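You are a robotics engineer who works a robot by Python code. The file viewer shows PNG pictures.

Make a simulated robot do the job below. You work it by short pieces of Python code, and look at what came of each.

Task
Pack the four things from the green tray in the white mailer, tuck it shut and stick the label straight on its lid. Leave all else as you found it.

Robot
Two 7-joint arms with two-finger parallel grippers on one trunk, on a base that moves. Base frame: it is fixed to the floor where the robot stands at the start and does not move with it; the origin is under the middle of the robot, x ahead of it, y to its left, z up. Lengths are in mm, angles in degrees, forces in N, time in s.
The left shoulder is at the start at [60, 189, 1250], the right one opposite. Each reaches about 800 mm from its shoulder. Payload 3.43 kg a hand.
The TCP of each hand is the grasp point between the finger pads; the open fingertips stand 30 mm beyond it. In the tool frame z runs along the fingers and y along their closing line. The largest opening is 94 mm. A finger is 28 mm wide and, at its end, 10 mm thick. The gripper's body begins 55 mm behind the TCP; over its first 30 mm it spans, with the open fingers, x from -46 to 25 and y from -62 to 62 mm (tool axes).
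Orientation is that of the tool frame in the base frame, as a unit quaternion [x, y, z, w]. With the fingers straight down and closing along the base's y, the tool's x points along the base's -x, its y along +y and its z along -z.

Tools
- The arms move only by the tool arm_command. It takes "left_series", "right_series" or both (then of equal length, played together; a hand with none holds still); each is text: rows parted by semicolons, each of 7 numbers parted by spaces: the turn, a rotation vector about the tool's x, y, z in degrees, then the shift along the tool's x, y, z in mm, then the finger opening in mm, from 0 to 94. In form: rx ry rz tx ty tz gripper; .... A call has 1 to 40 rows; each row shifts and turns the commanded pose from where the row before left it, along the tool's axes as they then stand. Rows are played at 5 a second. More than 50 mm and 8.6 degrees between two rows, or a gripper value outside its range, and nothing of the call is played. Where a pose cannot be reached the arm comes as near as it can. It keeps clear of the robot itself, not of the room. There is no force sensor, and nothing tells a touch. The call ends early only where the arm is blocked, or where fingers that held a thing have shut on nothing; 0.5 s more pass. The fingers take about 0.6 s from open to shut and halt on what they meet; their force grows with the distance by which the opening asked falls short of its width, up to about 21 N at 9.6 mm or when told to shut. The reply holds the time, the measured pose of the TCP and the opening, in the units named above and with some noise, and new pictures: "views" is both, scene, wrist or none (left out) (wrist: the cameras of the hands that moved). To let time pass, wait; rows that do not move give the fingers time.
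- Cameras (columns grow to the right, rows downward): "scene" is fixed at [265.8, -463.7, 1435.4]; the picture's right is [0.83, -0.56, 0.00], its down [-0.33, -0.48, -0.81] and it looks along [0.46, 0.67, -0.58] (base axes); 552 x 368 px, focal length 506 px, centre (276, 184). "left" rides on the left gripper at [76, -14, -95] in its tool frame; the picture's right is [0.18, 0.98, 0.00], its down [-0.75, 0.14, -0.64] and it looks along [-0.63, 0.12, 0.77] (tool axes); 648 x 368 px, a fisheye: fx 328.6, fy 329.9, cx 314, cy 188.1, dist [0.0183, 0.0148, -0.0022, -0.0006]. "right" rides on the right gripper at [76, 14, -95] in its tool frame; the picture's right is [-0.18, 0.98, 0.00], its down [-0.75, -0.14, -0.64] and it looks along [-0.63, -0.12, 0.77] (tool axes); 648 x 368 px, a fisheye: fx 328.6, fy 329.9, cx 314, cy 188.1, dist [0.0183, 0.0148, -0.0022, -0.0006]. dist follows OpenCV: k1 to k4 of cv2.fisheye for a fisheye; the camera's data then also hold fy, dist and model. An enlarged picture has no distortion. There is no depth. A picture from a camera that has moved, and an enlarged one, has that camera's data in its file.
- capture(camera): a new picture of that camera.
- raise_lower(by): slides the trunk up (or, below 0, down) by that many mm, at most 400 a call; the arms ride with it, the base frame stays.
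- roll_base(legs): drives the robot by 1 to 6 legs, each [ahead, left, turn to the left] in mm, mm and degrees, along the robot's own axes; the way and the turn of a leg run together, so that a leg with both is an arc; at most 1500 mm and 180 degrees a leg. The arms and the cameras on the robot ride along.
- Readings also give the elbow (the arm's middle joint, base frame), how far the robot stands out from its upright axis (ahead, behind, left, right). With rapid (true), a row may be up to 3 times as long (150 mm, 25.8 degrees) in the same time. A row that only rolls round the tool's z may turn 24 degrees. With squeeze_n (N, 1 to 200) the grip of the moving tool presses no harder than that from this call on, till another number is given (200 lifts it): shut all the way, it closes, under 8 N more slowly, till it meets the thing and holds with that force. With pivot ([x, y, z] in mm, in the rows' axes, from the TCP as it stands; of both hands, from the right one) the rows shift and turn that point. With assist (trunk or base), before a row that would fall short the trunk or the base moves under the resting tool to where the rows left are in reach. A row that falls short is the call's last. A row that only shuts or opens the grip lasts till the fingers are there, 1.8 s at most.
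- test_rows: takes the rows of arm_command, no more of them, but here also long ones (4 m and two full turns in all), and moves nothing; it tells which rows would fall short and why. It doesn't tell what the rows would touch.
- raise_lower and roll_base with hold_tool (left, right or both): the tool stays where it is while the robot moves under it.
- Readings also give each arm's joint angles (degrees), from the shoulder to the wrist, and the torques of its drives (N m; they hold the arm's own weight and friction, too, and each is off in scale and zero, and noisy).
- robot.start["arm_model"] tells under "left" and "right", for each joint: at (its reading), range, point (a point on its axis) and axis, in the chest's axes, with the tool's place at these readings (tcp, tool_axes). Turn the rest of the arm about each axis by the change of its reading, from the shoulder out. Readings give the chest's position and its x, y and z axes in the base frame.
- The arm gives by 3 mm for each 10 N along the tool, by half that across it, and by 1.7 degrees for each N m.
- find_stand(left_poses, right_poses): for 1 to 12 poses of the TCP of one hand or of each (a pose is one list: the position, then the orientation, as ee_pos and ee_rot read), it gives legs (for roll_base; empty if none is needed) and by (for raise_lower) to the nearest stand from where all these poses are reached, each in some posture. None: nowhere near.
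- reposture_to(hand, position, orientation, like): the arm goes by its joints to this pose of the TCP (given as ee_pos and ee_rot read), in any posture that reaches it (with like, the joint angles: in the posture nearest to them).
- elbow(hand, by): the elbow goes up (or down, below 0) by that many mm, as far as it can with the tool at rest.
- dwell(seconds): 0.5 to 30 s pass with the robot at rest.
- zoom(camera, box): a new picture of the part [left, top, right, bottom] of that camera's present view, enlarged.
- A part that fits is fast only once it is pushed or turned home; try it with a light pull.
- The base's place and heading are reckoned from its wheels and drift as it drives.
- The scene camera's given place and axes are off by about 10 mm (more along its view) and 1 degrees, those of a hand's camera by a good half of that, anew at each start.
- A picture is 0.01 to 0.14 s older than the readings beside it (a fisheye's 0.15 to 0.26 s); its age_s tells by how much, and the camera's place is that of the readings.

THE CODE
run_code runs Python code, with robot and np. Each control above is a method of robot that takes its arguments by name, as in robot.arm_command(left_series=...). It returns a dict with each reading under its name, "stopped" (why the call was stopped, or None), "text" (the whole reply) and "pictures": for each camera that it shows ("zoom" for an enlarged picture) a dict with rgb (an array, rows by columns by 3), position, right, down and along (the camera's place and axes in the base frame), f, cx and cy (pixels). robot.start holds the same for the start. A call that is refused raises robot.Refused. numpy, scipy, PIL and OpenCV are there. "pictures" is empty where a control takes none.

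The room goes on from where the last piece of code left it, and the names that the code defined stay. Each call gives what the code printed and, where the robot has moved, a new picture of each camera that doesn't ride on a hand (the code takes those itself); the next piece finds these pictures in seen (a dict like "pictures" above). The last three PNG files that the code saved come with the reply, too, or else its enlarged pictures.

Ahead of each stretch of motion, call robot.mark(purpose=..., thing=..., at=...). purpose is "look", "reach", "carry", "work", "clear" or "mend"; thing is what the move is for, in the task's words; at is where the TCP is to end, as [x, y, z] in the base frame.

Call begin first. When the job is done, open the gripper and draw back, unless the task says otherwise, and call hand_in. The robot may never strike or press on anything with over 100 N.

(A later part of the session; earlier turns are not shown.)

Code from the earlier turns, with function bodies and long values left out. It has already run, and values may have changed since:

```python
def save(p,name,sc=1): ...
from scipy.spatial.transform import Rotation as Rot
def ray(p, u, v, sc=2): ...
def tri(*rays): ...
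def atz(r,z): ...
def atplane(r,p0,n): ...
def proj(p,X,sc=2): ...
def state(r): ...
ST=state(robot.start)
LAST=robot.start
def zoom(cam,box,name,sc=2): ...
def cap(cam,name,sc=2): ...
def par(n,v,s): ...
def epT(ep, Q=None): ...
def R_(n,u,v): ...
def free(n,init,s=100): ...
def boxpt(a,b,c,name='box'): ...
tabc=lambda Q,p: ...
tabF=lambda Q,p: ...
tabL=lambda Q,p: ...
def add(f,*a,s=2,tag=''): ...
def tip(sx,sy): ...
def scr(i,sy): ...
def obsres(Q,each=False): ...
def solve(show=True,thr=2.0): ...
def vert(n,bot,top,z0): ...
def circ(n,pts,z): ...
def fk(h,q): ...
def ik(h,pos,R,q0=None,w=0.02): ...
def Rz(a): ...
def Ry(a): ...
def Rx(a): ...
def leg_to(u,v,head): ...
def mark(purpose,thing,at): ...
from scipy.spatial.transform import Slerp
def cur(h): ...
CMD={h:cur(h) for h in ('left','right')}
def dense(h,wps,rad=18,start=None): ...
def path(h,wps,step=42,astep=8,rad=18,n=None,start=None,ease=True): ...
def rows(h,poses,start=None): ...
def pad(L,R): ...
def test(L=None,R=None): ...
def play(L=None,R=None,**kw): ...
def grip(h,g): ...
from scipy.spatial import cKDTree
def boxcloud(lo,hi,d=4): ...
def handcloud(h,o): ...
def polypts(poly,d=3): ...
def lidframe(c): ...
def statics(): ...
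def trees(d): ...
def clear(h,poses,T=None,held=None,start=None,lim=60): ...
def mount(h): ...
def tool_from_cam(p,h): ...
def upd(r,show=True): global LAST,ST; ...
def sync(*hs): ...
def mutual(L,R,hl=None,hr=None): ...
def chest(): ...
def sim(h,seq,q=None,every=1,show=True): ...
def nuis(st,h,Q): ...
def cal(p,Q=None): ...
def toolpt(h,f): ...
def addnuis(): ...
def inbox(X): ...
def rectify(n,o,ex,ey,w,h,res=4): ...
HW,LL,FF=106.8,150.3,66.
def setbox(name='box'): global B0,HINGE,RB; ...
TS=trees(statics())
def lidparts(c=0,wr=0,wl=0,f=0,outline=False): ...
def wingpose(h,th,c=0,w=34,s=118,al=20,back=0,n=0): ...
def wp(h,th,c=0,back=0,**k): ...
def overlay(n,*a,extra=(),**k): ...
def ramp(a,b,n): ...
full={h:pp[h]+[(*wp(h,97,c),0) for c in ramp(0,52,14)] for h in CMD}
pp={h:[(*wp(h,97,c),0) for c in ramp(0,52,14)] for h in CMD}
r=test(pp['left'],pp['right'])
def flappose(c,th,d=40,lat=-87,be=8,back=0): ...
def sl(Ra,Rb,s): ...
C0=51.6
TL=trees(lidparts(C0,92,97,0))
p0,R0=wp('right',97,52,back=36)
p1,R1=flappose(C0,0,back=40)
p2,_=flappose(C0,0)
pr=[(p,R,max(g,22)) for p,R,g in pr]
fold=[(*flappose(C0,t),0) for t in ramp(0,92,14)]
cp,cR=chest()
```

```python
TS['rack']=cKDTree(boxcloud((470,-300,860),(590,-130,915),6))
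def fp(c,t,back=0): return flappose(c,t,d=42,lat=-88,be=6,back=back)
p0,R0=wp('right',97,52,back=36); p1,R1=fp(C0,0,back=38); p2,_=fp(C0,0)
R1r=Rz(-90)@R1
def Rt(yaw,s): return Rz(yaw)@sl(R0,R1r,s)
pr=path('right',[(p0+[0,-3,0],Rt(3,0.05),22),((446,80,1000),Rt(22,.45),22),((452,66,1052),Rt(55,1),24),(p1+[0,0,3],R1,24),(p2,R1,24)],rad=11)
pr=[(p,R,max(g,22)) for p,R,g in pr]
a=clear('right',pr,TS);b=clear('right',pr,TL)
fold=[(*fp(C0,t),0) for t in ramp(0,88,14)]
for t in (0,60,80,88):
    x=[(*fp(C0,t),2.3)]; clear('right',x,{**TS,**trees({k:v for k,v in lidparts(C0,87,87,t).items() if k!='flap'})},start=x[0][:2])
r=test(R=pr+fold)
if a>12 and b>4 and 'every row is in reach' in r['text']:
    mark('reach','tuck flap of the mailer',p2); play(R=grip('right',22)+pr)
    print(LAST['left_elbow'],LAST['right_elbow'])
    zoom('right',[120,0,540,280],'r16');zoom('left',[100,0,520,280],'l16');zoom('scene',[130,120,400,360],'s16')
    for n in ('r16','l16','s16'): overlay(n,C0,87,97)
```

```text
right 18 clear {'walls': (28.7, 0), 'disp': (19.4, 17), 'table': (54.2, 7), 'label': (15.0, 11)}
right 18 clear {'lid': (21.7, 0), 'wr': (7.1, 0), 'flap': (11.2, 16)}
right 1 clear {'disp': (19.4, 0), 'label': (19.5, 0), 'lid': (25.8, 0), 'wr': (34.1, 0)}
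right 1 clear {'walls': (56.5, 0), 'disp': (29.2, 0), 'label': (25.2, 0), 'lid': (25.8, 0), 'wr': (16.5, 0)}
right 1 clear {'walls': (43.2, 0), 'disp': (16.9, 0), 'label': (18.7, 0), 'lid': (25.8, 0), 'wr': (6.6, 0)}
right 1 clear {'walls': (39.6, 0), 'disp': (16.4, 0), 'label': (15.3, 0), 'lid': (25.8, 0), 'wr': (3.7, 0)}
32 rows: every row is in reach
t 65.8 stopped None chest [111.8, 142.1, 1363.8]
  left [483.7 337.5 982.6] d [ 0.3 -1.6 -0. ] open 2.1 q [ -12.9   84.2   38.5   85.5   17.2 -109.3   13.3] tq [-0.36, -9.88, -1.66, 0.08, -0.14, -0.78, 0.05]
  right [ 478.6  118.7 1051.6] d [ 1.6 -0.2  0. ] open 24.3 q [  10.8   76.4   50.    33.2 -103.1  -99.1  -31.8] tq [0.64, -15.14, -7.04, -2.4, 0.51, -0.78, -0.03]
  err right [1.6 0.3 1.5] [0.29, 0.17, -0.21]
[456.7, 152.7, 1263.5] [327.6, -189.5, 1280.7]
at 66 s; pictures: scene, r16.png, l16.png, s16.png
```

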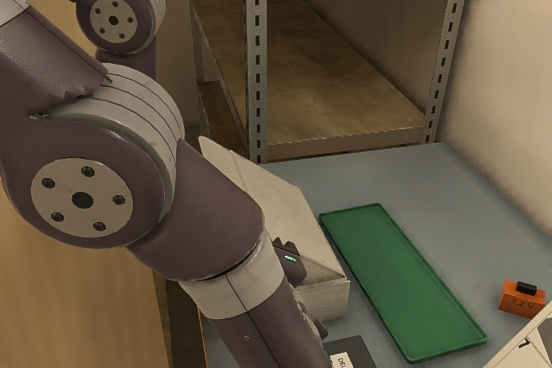

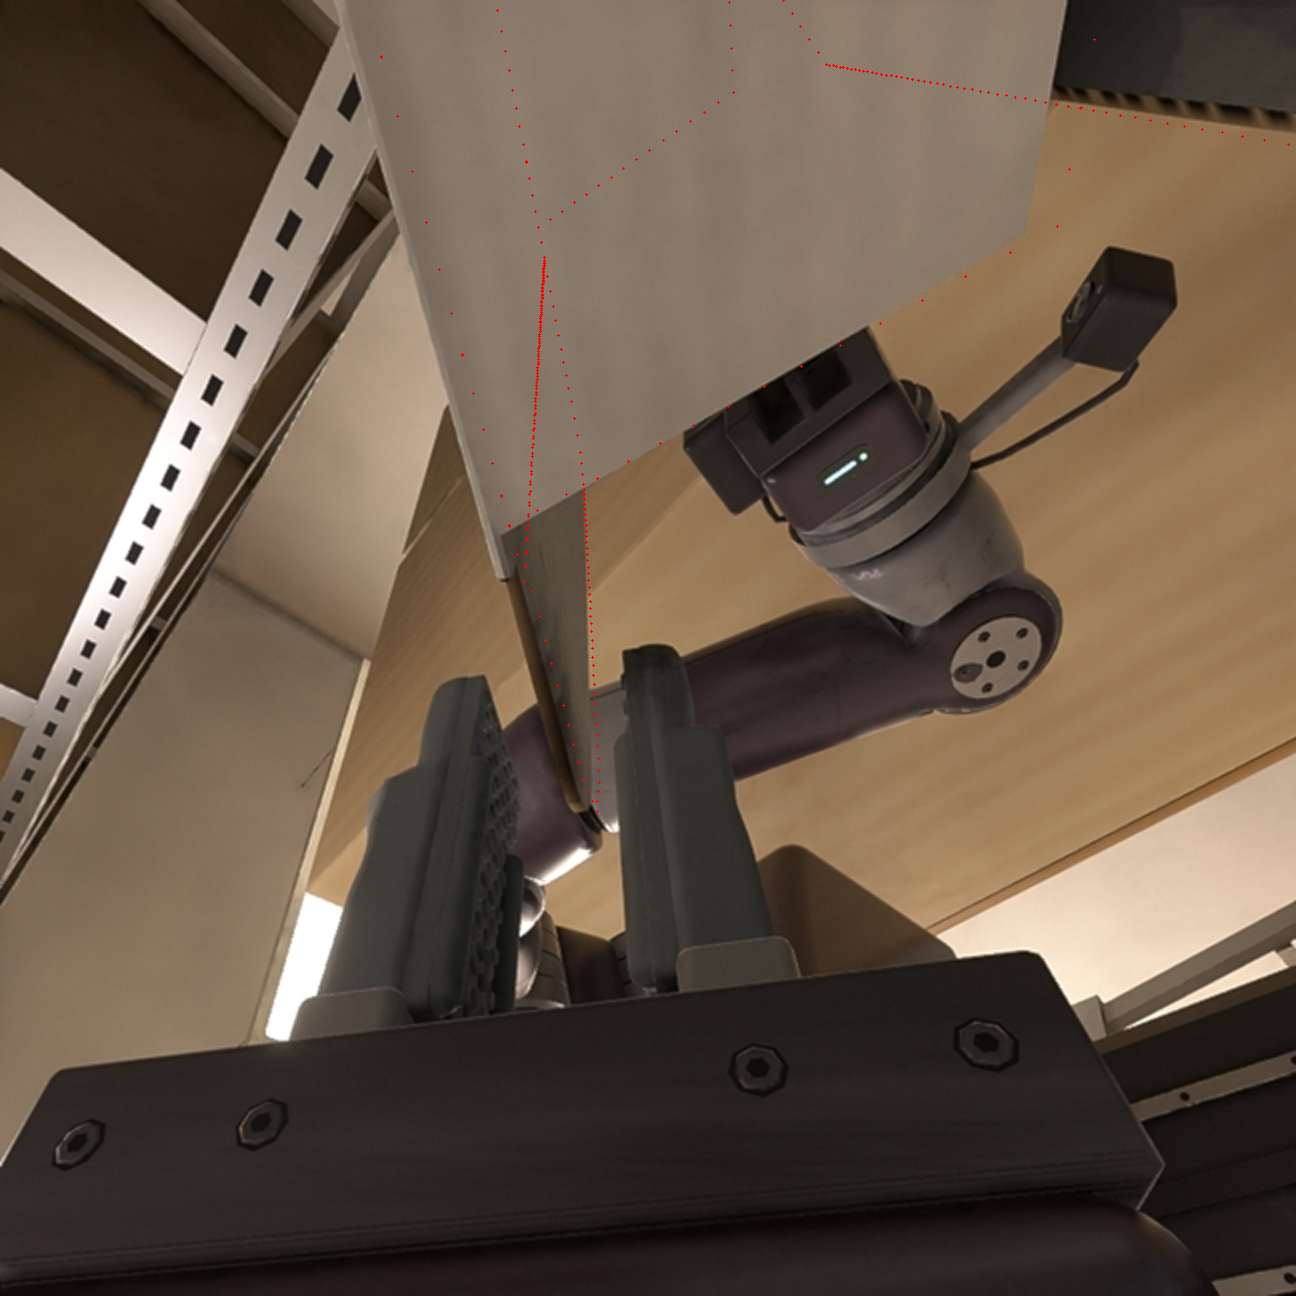

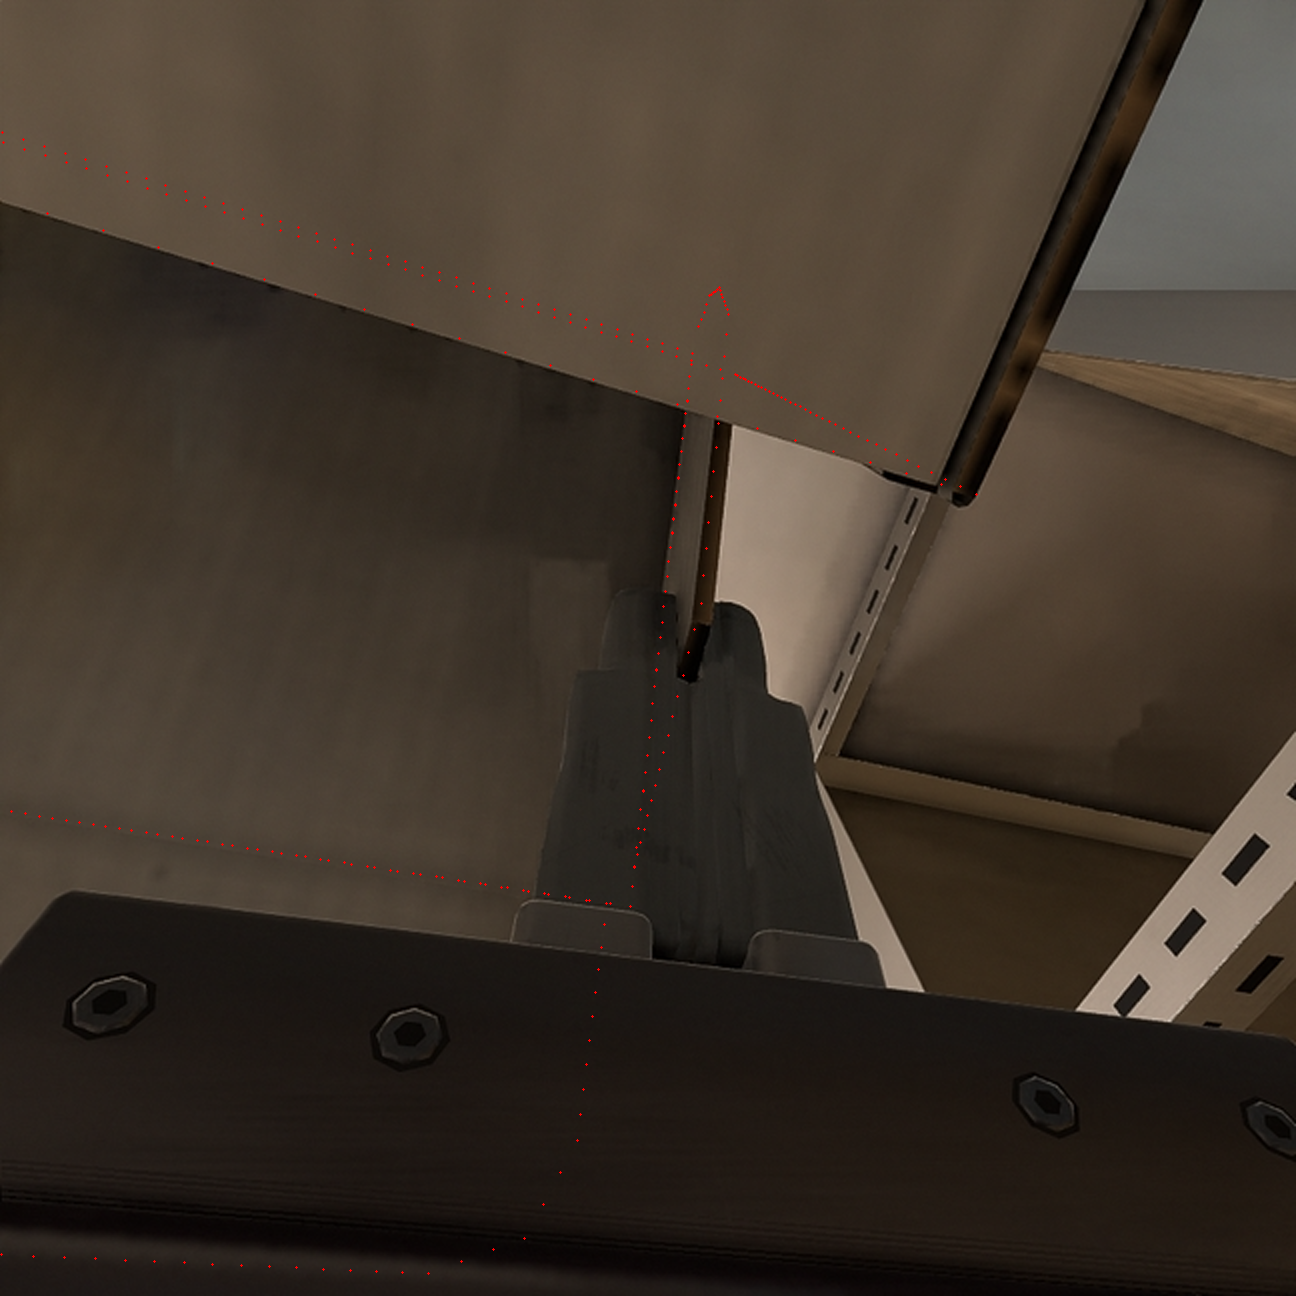

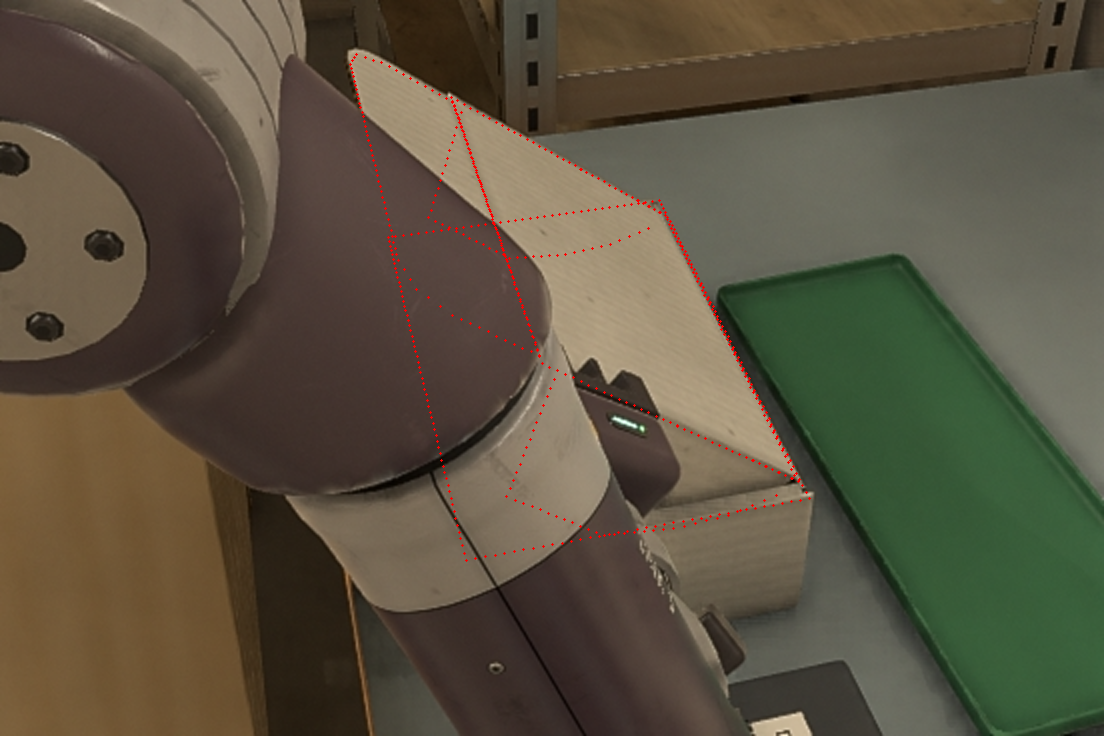

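```python
def straddle(c,th,d=40,a=28,lat=15,back=0,gapA=0,gapB=0):
    Rl=lidframe(c); t=np.radians(th)
    fv=np.array([-np.sin(t),0,np.cos(t)]); fo=np.array([np.cos(t),0,np.sin(t)])
    B=np.array([0,lat,LL])+d*fv+(1.2+gapB)*fo; A=np.array([1.2+gapA,lat,LL-a])
    o=np.linalg.norm(A-B); y=(A-B)/o; x=np.array([0,1.,0]); z=np.cross(x,y)
    assert z[2]<0
    return HINGE+Rl@((A+B)/2-(30+back)*z),Rl@np.stack([x,y,z],1),o-0.5
pS,RS,oS=straddle(C0,88,gapA=1.5,gapB=1.5); print(pS,RS,oS)
p0,R0=wp('left',97,52,back=36)
pS0=straddle(C0,88,gapA=1.5,gapB=1.5,back=40)[0]
pl=path('left',[(p0+[0,3,0],R0,22),((425,385,1000),sl(R0,RS,.15),26),((425,365,1075),sl(R0,RS,.6),44),(pS0+[0,10,0],RS,56),(pS,RS,oS)],rad=11)
pl=[(p,R,max(g,22)) for p,R,g in pl]
ths=[0]*5+list(ramp(0,88,14)); pr=[(*fp(C0,t),0) for t in ths]
print(len(pl),len(pr))
for i,x in enumerate(pl):
    t=ths[min(i,len(ths)-1)]; print(i,round(t),end=' ')
    clear('left',[x],{**TS,**trees(lidparts(C0,87,87,t))},start=x[:2],lim=35)
mutual(pl,pr); test(pl,pr)
cp,cR=chest(); q=sim('left',[(p,R,cp,cR,'%d'%i if i%3==0 else '') for i,(p,R,g) in enumerate(pl+[straddle(c,107) for c in (55,60,64,68)])])
```

```text
[ 496.   251.4 1033.1] [[-0.   1.   0.3]
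 [ 1.   0.   0. ]
 [ 0.   0.3 -1. ]] 52.821874963593444
18 19
0 0 left 1 clear {'walls': (29.3, 0), 'lid': (25.2, 0), 'wl': (3.0, 0), 'flap': (30.0, 0)}
1 0 left 1 clear {'wl': (21.7, 0)}
2 0 left 1 clear {'wl': (34.4, 0)}
3 0 left 1 clear {}
4 0 left 1 clear {}
5 3 left 1 clear {}
6 9 left 1 clear {'flap': (28.1, 0)}
7 16 left 1 clear {'flap': (17.6, 0)}
8 23 left 1 clear {'flap': (9.3, 0)}
9 30 left 1 clear {'flap': (14.4, 0)}
10 38 left 1 clear {'flap': (17.6, 0)}
11 45 left 1 clear {'flap': (17.0, 0)}
12 52 left 1 clear {'lid': (32.5, 0), 'flap': (20.2, 0)}
13 59 left 1 clear {'lid': (27.3, 0), 'flap': (26.5, 0)}
14 66 left 1 clear {'lid': (25.1, 0), 'flap': (25.1, 0)}
15 74 left 1 clear {'lid': (24.1, 0), 'flap': (24.1, 0)}
16 81 left 1 clear {'lid': (10.4, 0), 'flap': (8.7, 0)}
17 86 left 1 clear {'lid': (2.5, 0), 'flap': (0.9, 0)}
mutual 87.7 17
19 rows: every row is in reach
   left 0 [ -13.8   84.    39.9   86.7   18.4 -111.1   14.9] 0.0 elbow [ 371.6  298.2 1264.1]
   left 3 [  16.2   73.1   47.7   97.6  -22.  -108.4  -21.4] 0.2 elbow [ 367.   438.2 1299.7]
   left 6 [ 20.4  56.9  44.9 112.8 -29.1 -88.9 -40.2] 0.1 elbow [ 370.9  460.6 1385.1]
   left 9 [ 14.5  42.3  37.3 124.7 -25.5 -65.7 -50.3] 0.1 elbow [ 368.3  430.3 1477.1]
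   left 12 [ -3.2  37.7  27.5 123.  -13.2 -37.1 -57.1] 0.1 elbow [ 364.3  348.5 1525.4]
   left 15 [-16.9  47.1  10.2 115.8  23.   -8.9 -95.4] 1.1 elbow [ 366.9  284.7 1529.4]
   left 18 [-22.5  57.   15.4 114.6  18.9 -37.9 -85.7] 0.3 elbow [ 382.7  250.2 1466.1]
   left 21 [-27.1  66.   22.3 110.9  21.1 -62.  -80.2] 0.0 elbow [ 381.7  224.3 1399.3]
at 66 s; pictures: scene
```

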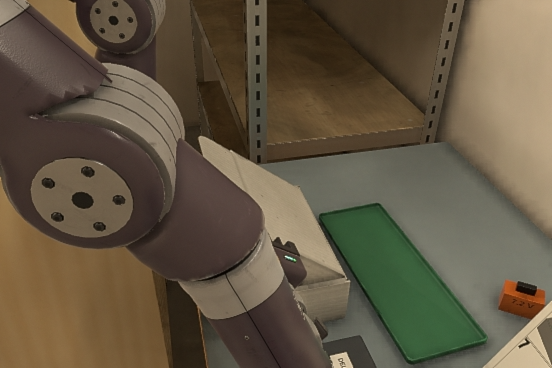

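```python
def sd(c,t,**k): return straddle(c,t,**{'a':22,**k})
pS0,RS,oS=sd(C0,88,gapA=1.5,gapB=1.5,back=30)
pl=path('left',[(p0+[0,4,0],R0,22),((418,375,1000),sl(R0,RS,.15),26),((412,362,1075),sl(R0,RS,.6),44),(pS0+[-12,12,18],sl(R0,RS,.97),52),(pS0,RS,52)],rad=11,n=18)
pl=[(p,R,max(g,22)) for p,R,g in pl]
ths=[0]*4+list(ramp(0,88,14)); pr=[(*fp(C0,t),0) for t in ths]
m=[]
for i,x in enumerate(pl):
    t=ths[min(i,len(ths)-1)]; X=x[0]+handcloud('left',x[2])@x[1].T
    m.append(cKDTree(lidparts(C0,87,87,t)['flap']).query(X)[0].min())
print(np.array(m)); r=test(pl,pr)
if min(m)>10 and 'every row is in reach' in r['text']:
    play(R=grip('right',0),squeeze_n=12)
    assert ST['right'][2]>1
    mark('clear','left side wing of the mailer lid',p0); play(L=grip('left',22))
    mark('work','tuck flap of the mailer',fp(C0,88)[0]); play(L=pl,R=pr)
    zoom('right',[120,0,540,280],'r17');zoom('left',[100,0,520,280],'l17');zoom('scene',[130,120,400,360],'s17')
    for n in ('r17','l17','s17'): overlay(n,C0,87,87,88)
```

```text
[30.  38.  45.9 50.  46.  37.  26.3 15.6 15.2 24.1 32.1 33.9 36.3 42.4 38.2 34.4 25.8 19.5]
18 rows: every row is in reach
t 67.5 stopped None chest [111.9, 142.1, 1363.8]
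  left [483.6 337.5 982.5] d [ 0.2 -1.6  0. ] open 2.1 q [ -12.9   84.2   38.5   85.5   17.2 -109.2   13.3] tq [-0.46, -10.91, -2.19, -0.26, 0.02, -1.01, 0.06]
  right [ 478.6  116.4 1051.9] d [-0.9 -1.7 -0.1] open 2.5 q [  10.9   76.1   50.    33.3 -103.3  -98.8  -31.9] tq [0.41, -14.72, -7.31, -2.59, 0.43, -0.75, 0.05]
  err right [ 1.5 -1.9  1.7] [-0.2, -0.1, -0.18]
t 68.5 stopped None chest [111.9, 142.2, 1363.8]
  left [484.6 337.3 980.9] d [ 1.2 -2.2 -1.7] open 22.4 q [ -12.8   84.2   38.5   85.5   17.  -109.    13.7] tq [-0.34, -11.54, -2.98, -0.7, 0.17, -1.43, -0.08]
  right [ 478.6  116.4 1052.1] d [-0.9 -1.7 -0.1] open 2.5 q [  10.9   76.1   50.    33.3 -103.3  -98.8  -31.8] tq [0.4, -14.48, -7.1, -2.56, 0.37, -0.71, 0.0]
  err left [-0.1 -0.1 -1.4] [-0.05, -0.06, -0.13]
t 73.2 stopped None chest [110.2, 142.7, 1361.7]
  left [ 478.3  251.9 1061.7] d [-0.1 -0.5 -0.1] open 51.2 q [-20.5  39.5  25.6 110.   25.9 -15.7 -95.7] tq [-0.32, -12.54, -6.58, -2.76, 0.01, -0.69, -0.07]
  right [481.3 117.8 997.5] d [-1.2  0.7  0.6] open 2.6 q [  10.7   83.4   54.1   15.9 -105.2  -92.4 -113.5] tq [-0.86, -14.24, -6.25, -2.9, 0.49, -0.55, -0.19]
  err left [-2.3  0.7 -0.6] [-0.18, 0.04, -0.13]
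  err right [-1.  -0.6  1.1] [-0.09, 0.41, 0.17]
at 73 s; pictures: scene, r17.png, l17.png, s17.png
```

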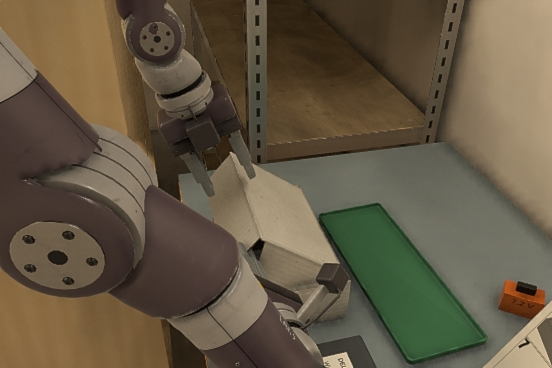

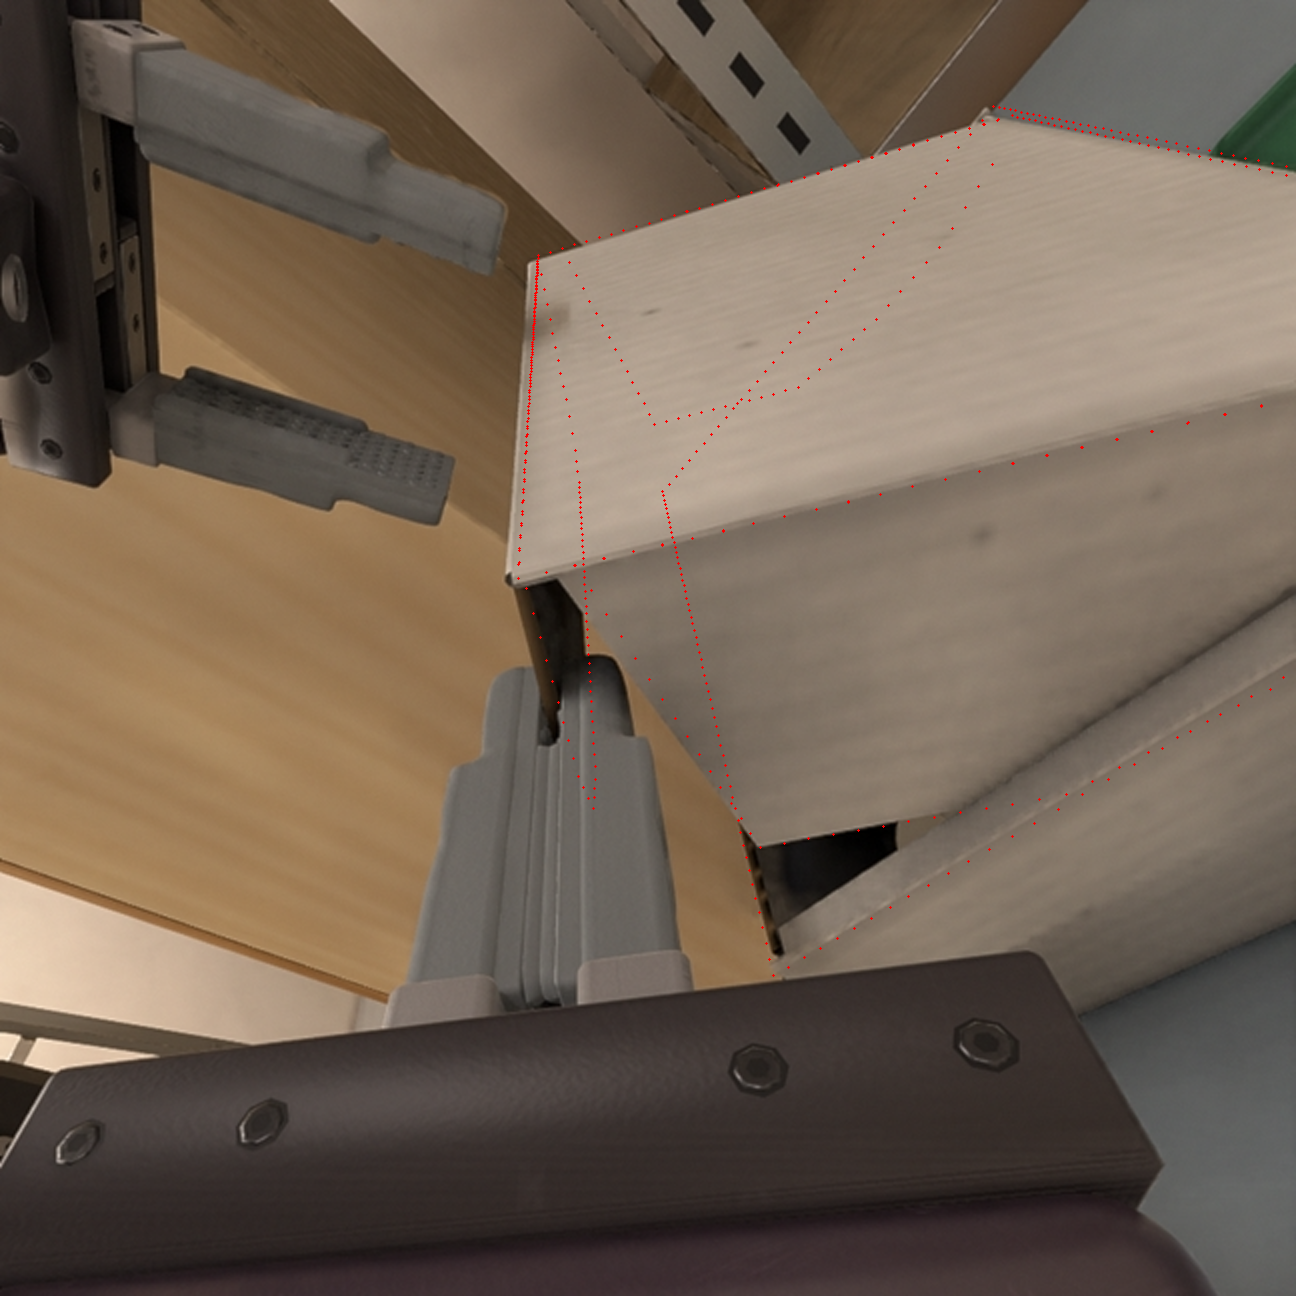

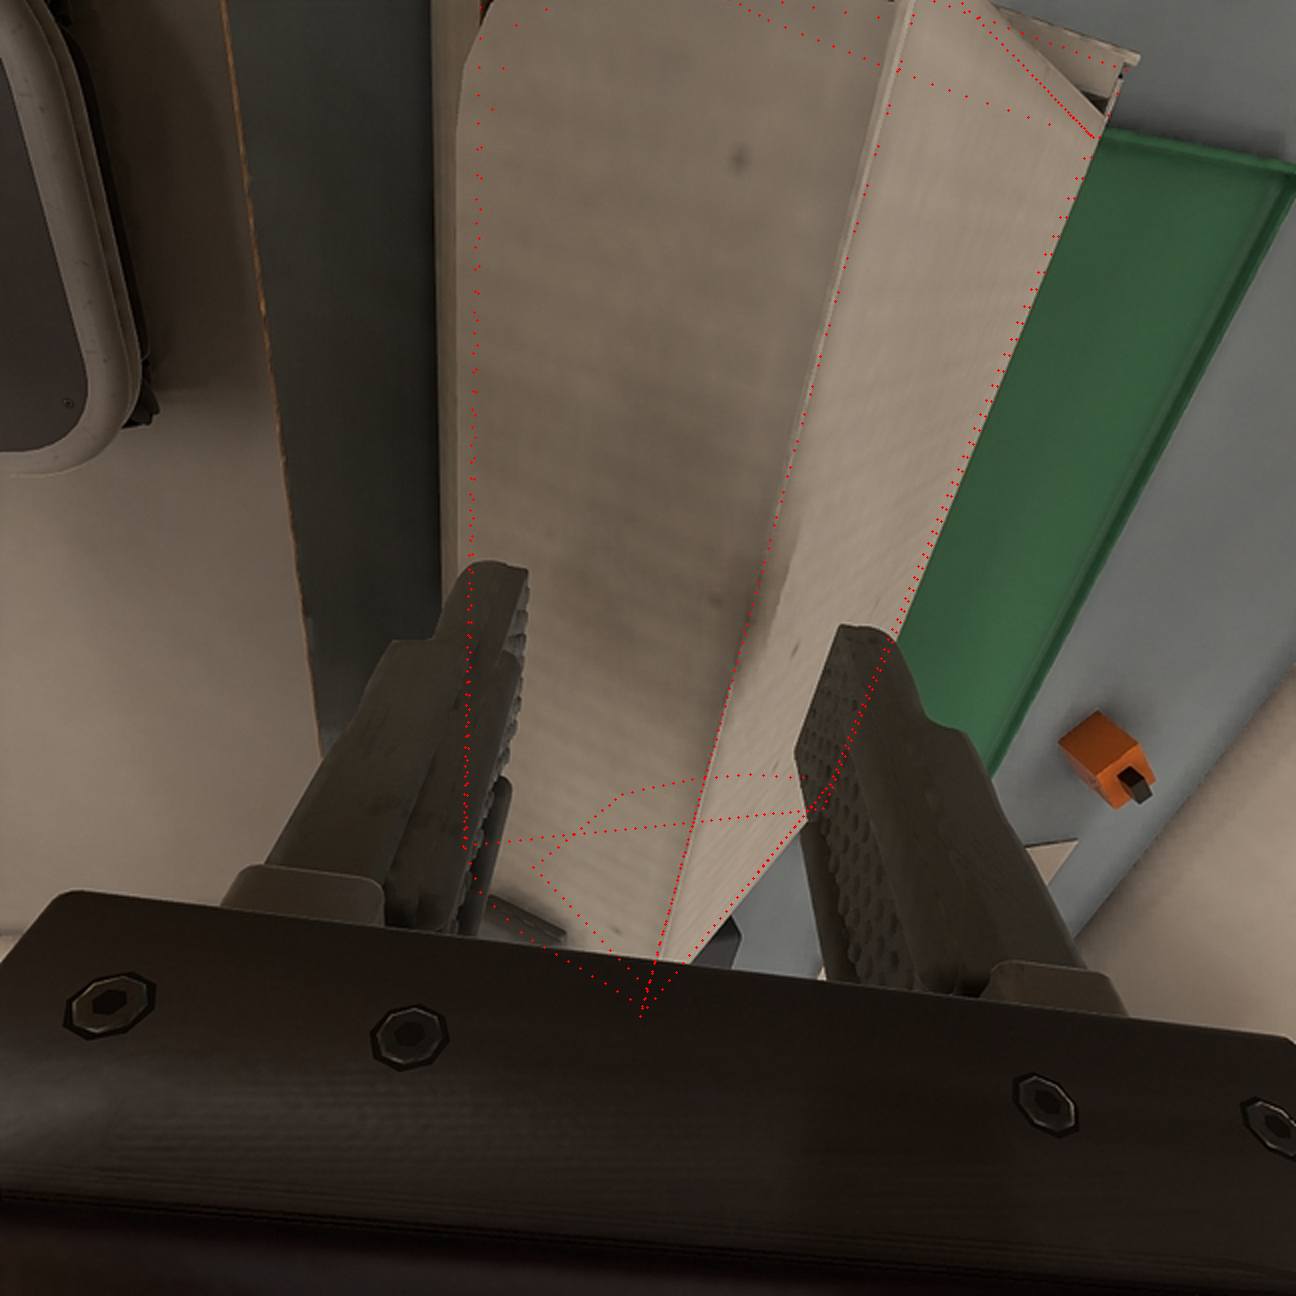

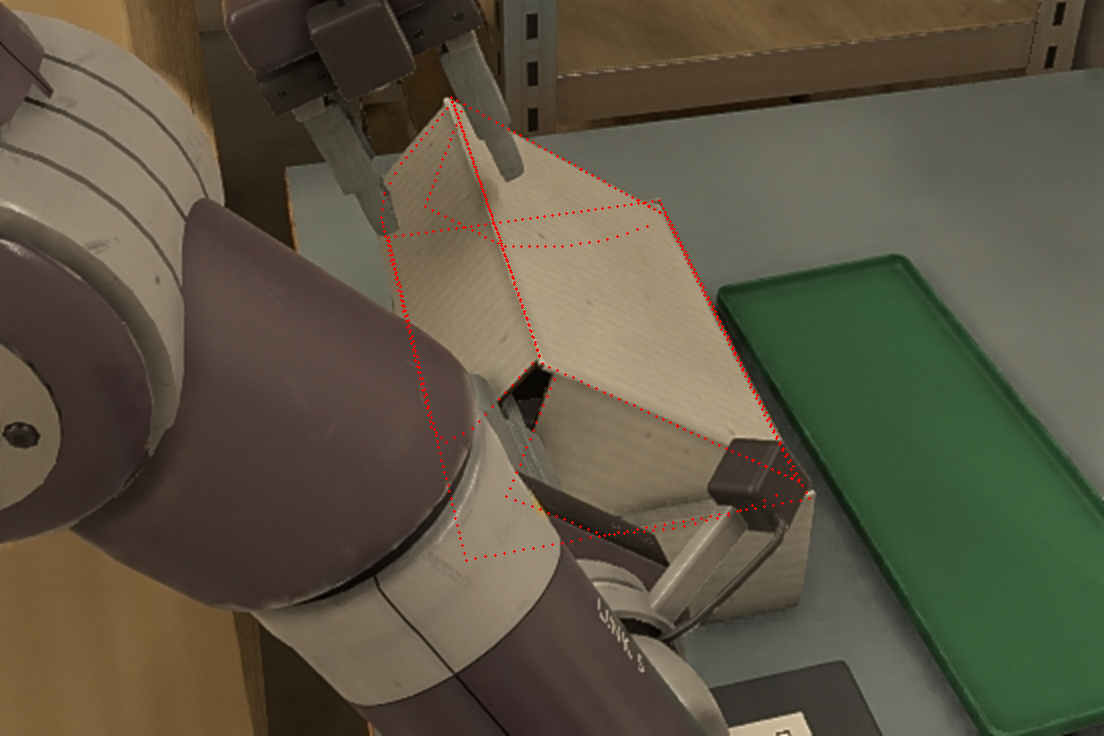

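```python
CMD['left']=(CMD['left'][0]+[-1.3,0,-0.6],CMD['left'][1])
pS,RS,oS=sd(52.2,87,gapA=1,gapB=1); print(oS)
pl=path('left',[(pS,RS,oS)],step=18); pl=[(p,R,oS) for p,R,g in pl]
mark('reach','tuck flap of the mailer',pS); play(L=pl)
pc,Rc=CMD['right']; fo=lidframe(C0)@[np.cos(np.radians(88)),0,np.sin(np.radians(88))]
mark('clear','tuck flap of the mailer',pc-45*Rc[:,2])
pr=[(pc+0.8*fo,Rc,12),(pc+2.5*fo-2*Rc[:,2],Rc,12),(pc+3*fo-8*Rc[:,2],Rc,12),(pc+3*fo-24*Rc[:,2],Rc,12),(pc+8*fo-40*Rc[:,2],Rc,16),(pc+10*fo-45*Rc[:,2],Rc,20)]
clear('right',pr,TS)
play(R=pr)
zoom('right',[120,0,540,280],'r18');zoom('left',[100,0,520,280],'l18')
for n in ('r18','l18'): overlay(n,52,87,87,86)
```

```text
49.07530441673756
t 74.3 stopped None chest [110.1, 142.7, 1361.7]
  left [ 489.8  251.  1033.7] d [-0.3 -0.9  1. ] open 48.5 q [-20.3  45.4  25.6 105.   25.9 -16.7 -96. ] tq [-0.35, -11.53, -6.05, -2.71, 0.07, -0.43, -0.13]
  right [480.8 117.8 997. ] d [-1.6  0.3 -0.1] open 2.6 q [  10.7   83.4   54.1   15.9 -105.2  -92.3 -113.5] tq [-0.59, -14.8, -7.73, -3.39, 0.85, -1.01, -0.13]
  err left [-0.1 -0.3  1.1] [0.33, -0.06, -0.16]
right 6 clear {'walls': (36.7, 0), 'disp': (16.7, 0), 'label': (15.6, 0)}
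t 76.2 stopped None chest [110.5, 142.0, 1362.4]
  left [ 488.4  251.2 1033.8] d [ 0.9 -0.   0.6] open 48.9 q [-20.3  45.4  25.5 105.   26.1 -16.3 -96.2] tq [0.43, -13.16, -7.16, -3.74, -0.04, -1.13, -0.12]
  right [ 478.7   73.5 1007.5] d [ 0.4 -0.2 -0.5] open 20.2 q [  17.1   81.3   54.7   16.6 -110.9  -95.3 -113.9] tq [0.22, -14.32, -7.02, -2.86, 0.51, -0.83, 0.01]
  err right [ 0.3 -0.   1. ] [-0.14, 0.03, -0.03]
at 76 s; pictures: scene, r18.png, l18.png
```

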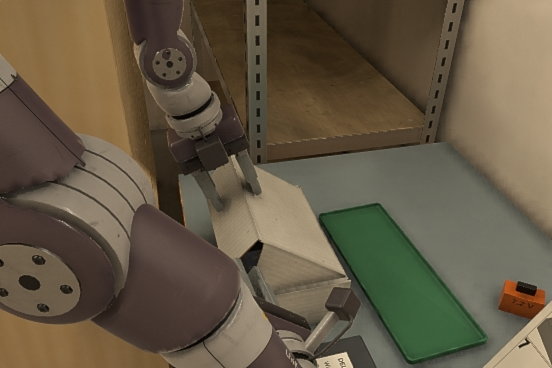

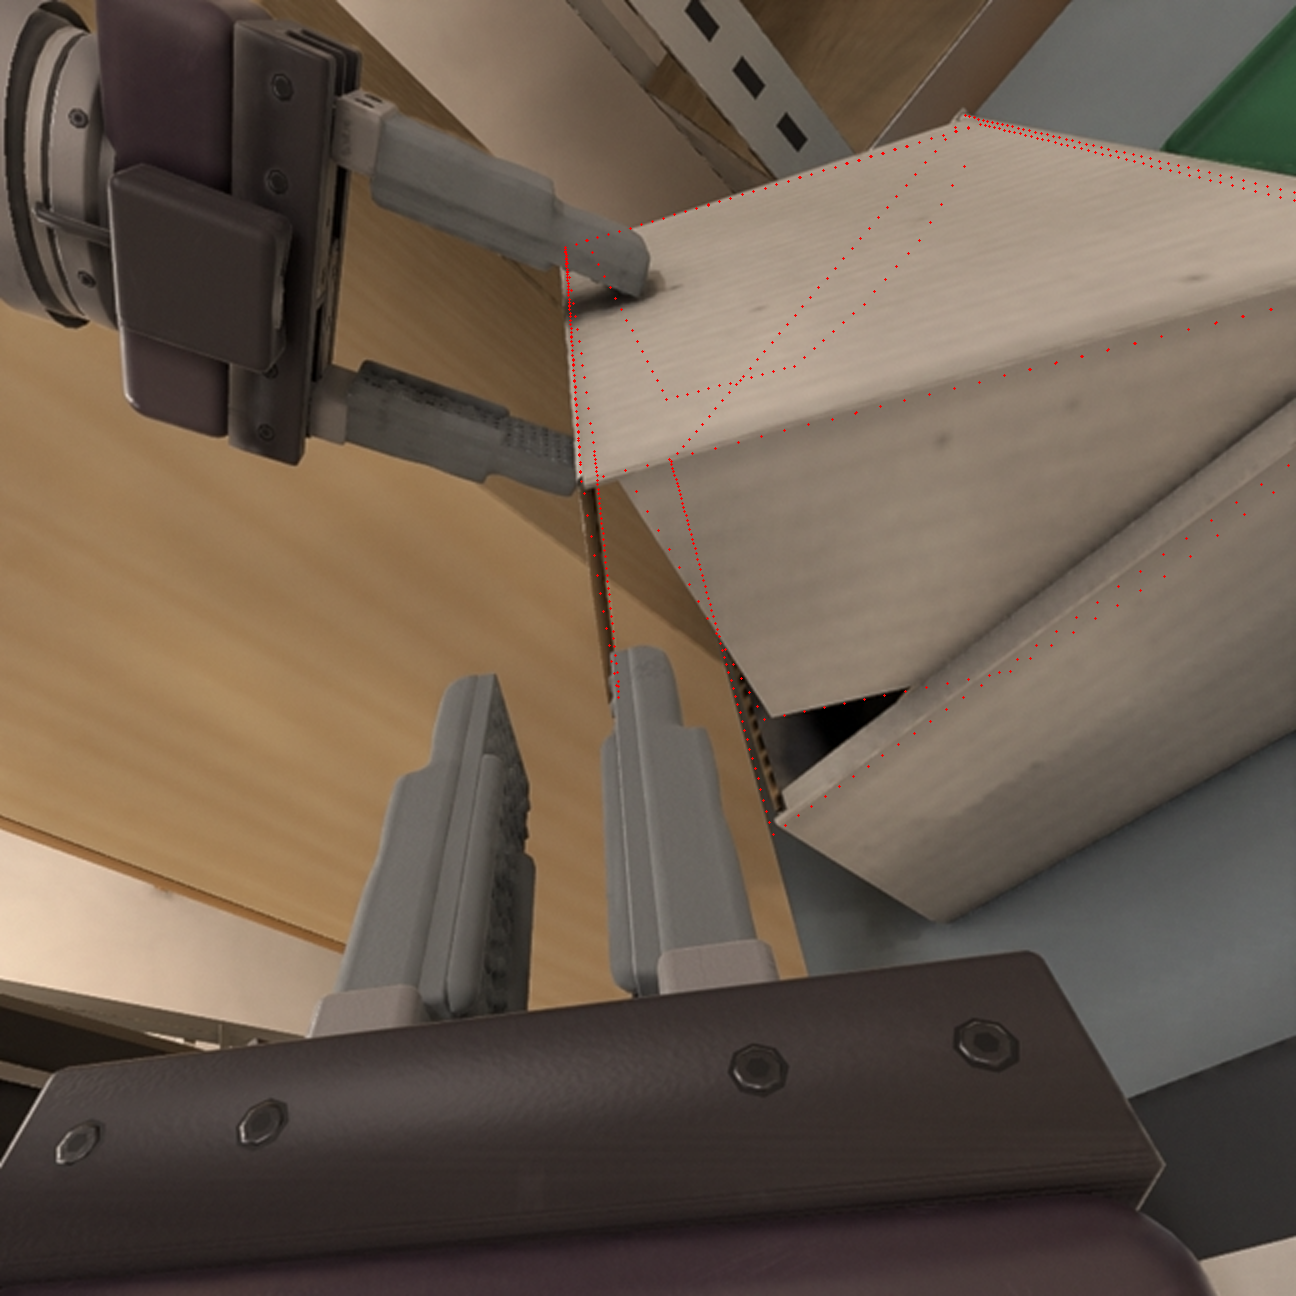

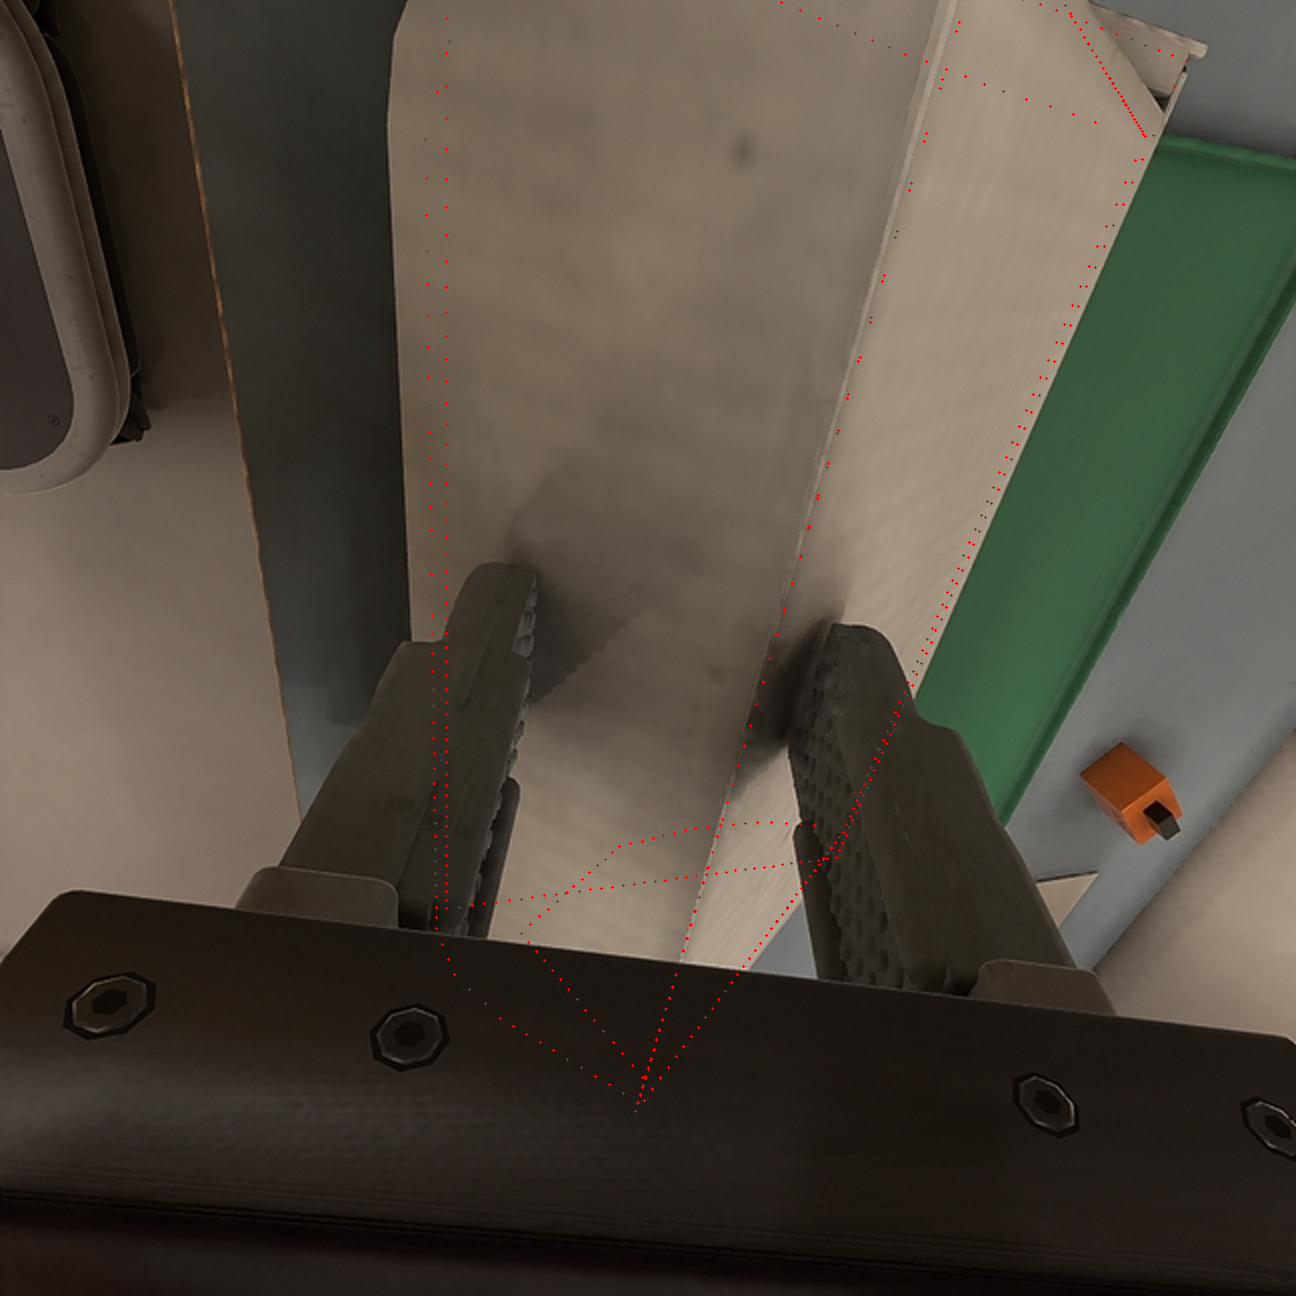

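```python
seq=[(52.6,92),(53.6,100),(55.5,107),(58,110),(60,110.5),(61,110.5)]
pl=[sd(c,t) for c,t in seq]; print([round(x[2],1) for x in pl])
pl=[(p,R,g) for (p,R,_),g in zip(pl,[46,43,39.3,39.3,39.3,39.3])]
r=test(pl)
mark('work','tuck flap of the mailer',sd(68,110)[0]); play(L=pl,squeeze_n=20)
zoom('right',[200,20,500,240],'r19');zoom('left',[100,0,520,280],'l19')
for n in ('r19','l19'): overlay(n,61,87,87,108)
```

```text
[np.float64(46.1), np.float64(43.4), np.float64(40.9), np.float64(39.8), np.float64(39.6), np.float64(39.6)]
6 rows: every row is in reach
t 77.7 stopped None chest [109.3, 142.2, 1362.6]
  left [ 474.1  250.4 1001.6] d [-0.1 -1.9 -0.3] open 40.0 q [-27.8  53.1  42.1 101.   22.9 -62.6 -81.8] tq [0.17, -12.03, -5.8, -2.76, 0.16, -1.44, -0.07]
  right [ 478.6   73.7 1007.7] d [ 0.5 -0.1 -0.5] open 20.2 q [  17.1   81.3   54.6   16.6 -110.8  -95.2 -113.8] tq [0.29, -14.47, -6.9, -2.91, 0.56, -0.82, 0.0]
  err left [-2.1 -0.7  0.5] [0.11, 0.14, -0.19]
at 78 s; pictures: scene, r19.png, l19.png
```

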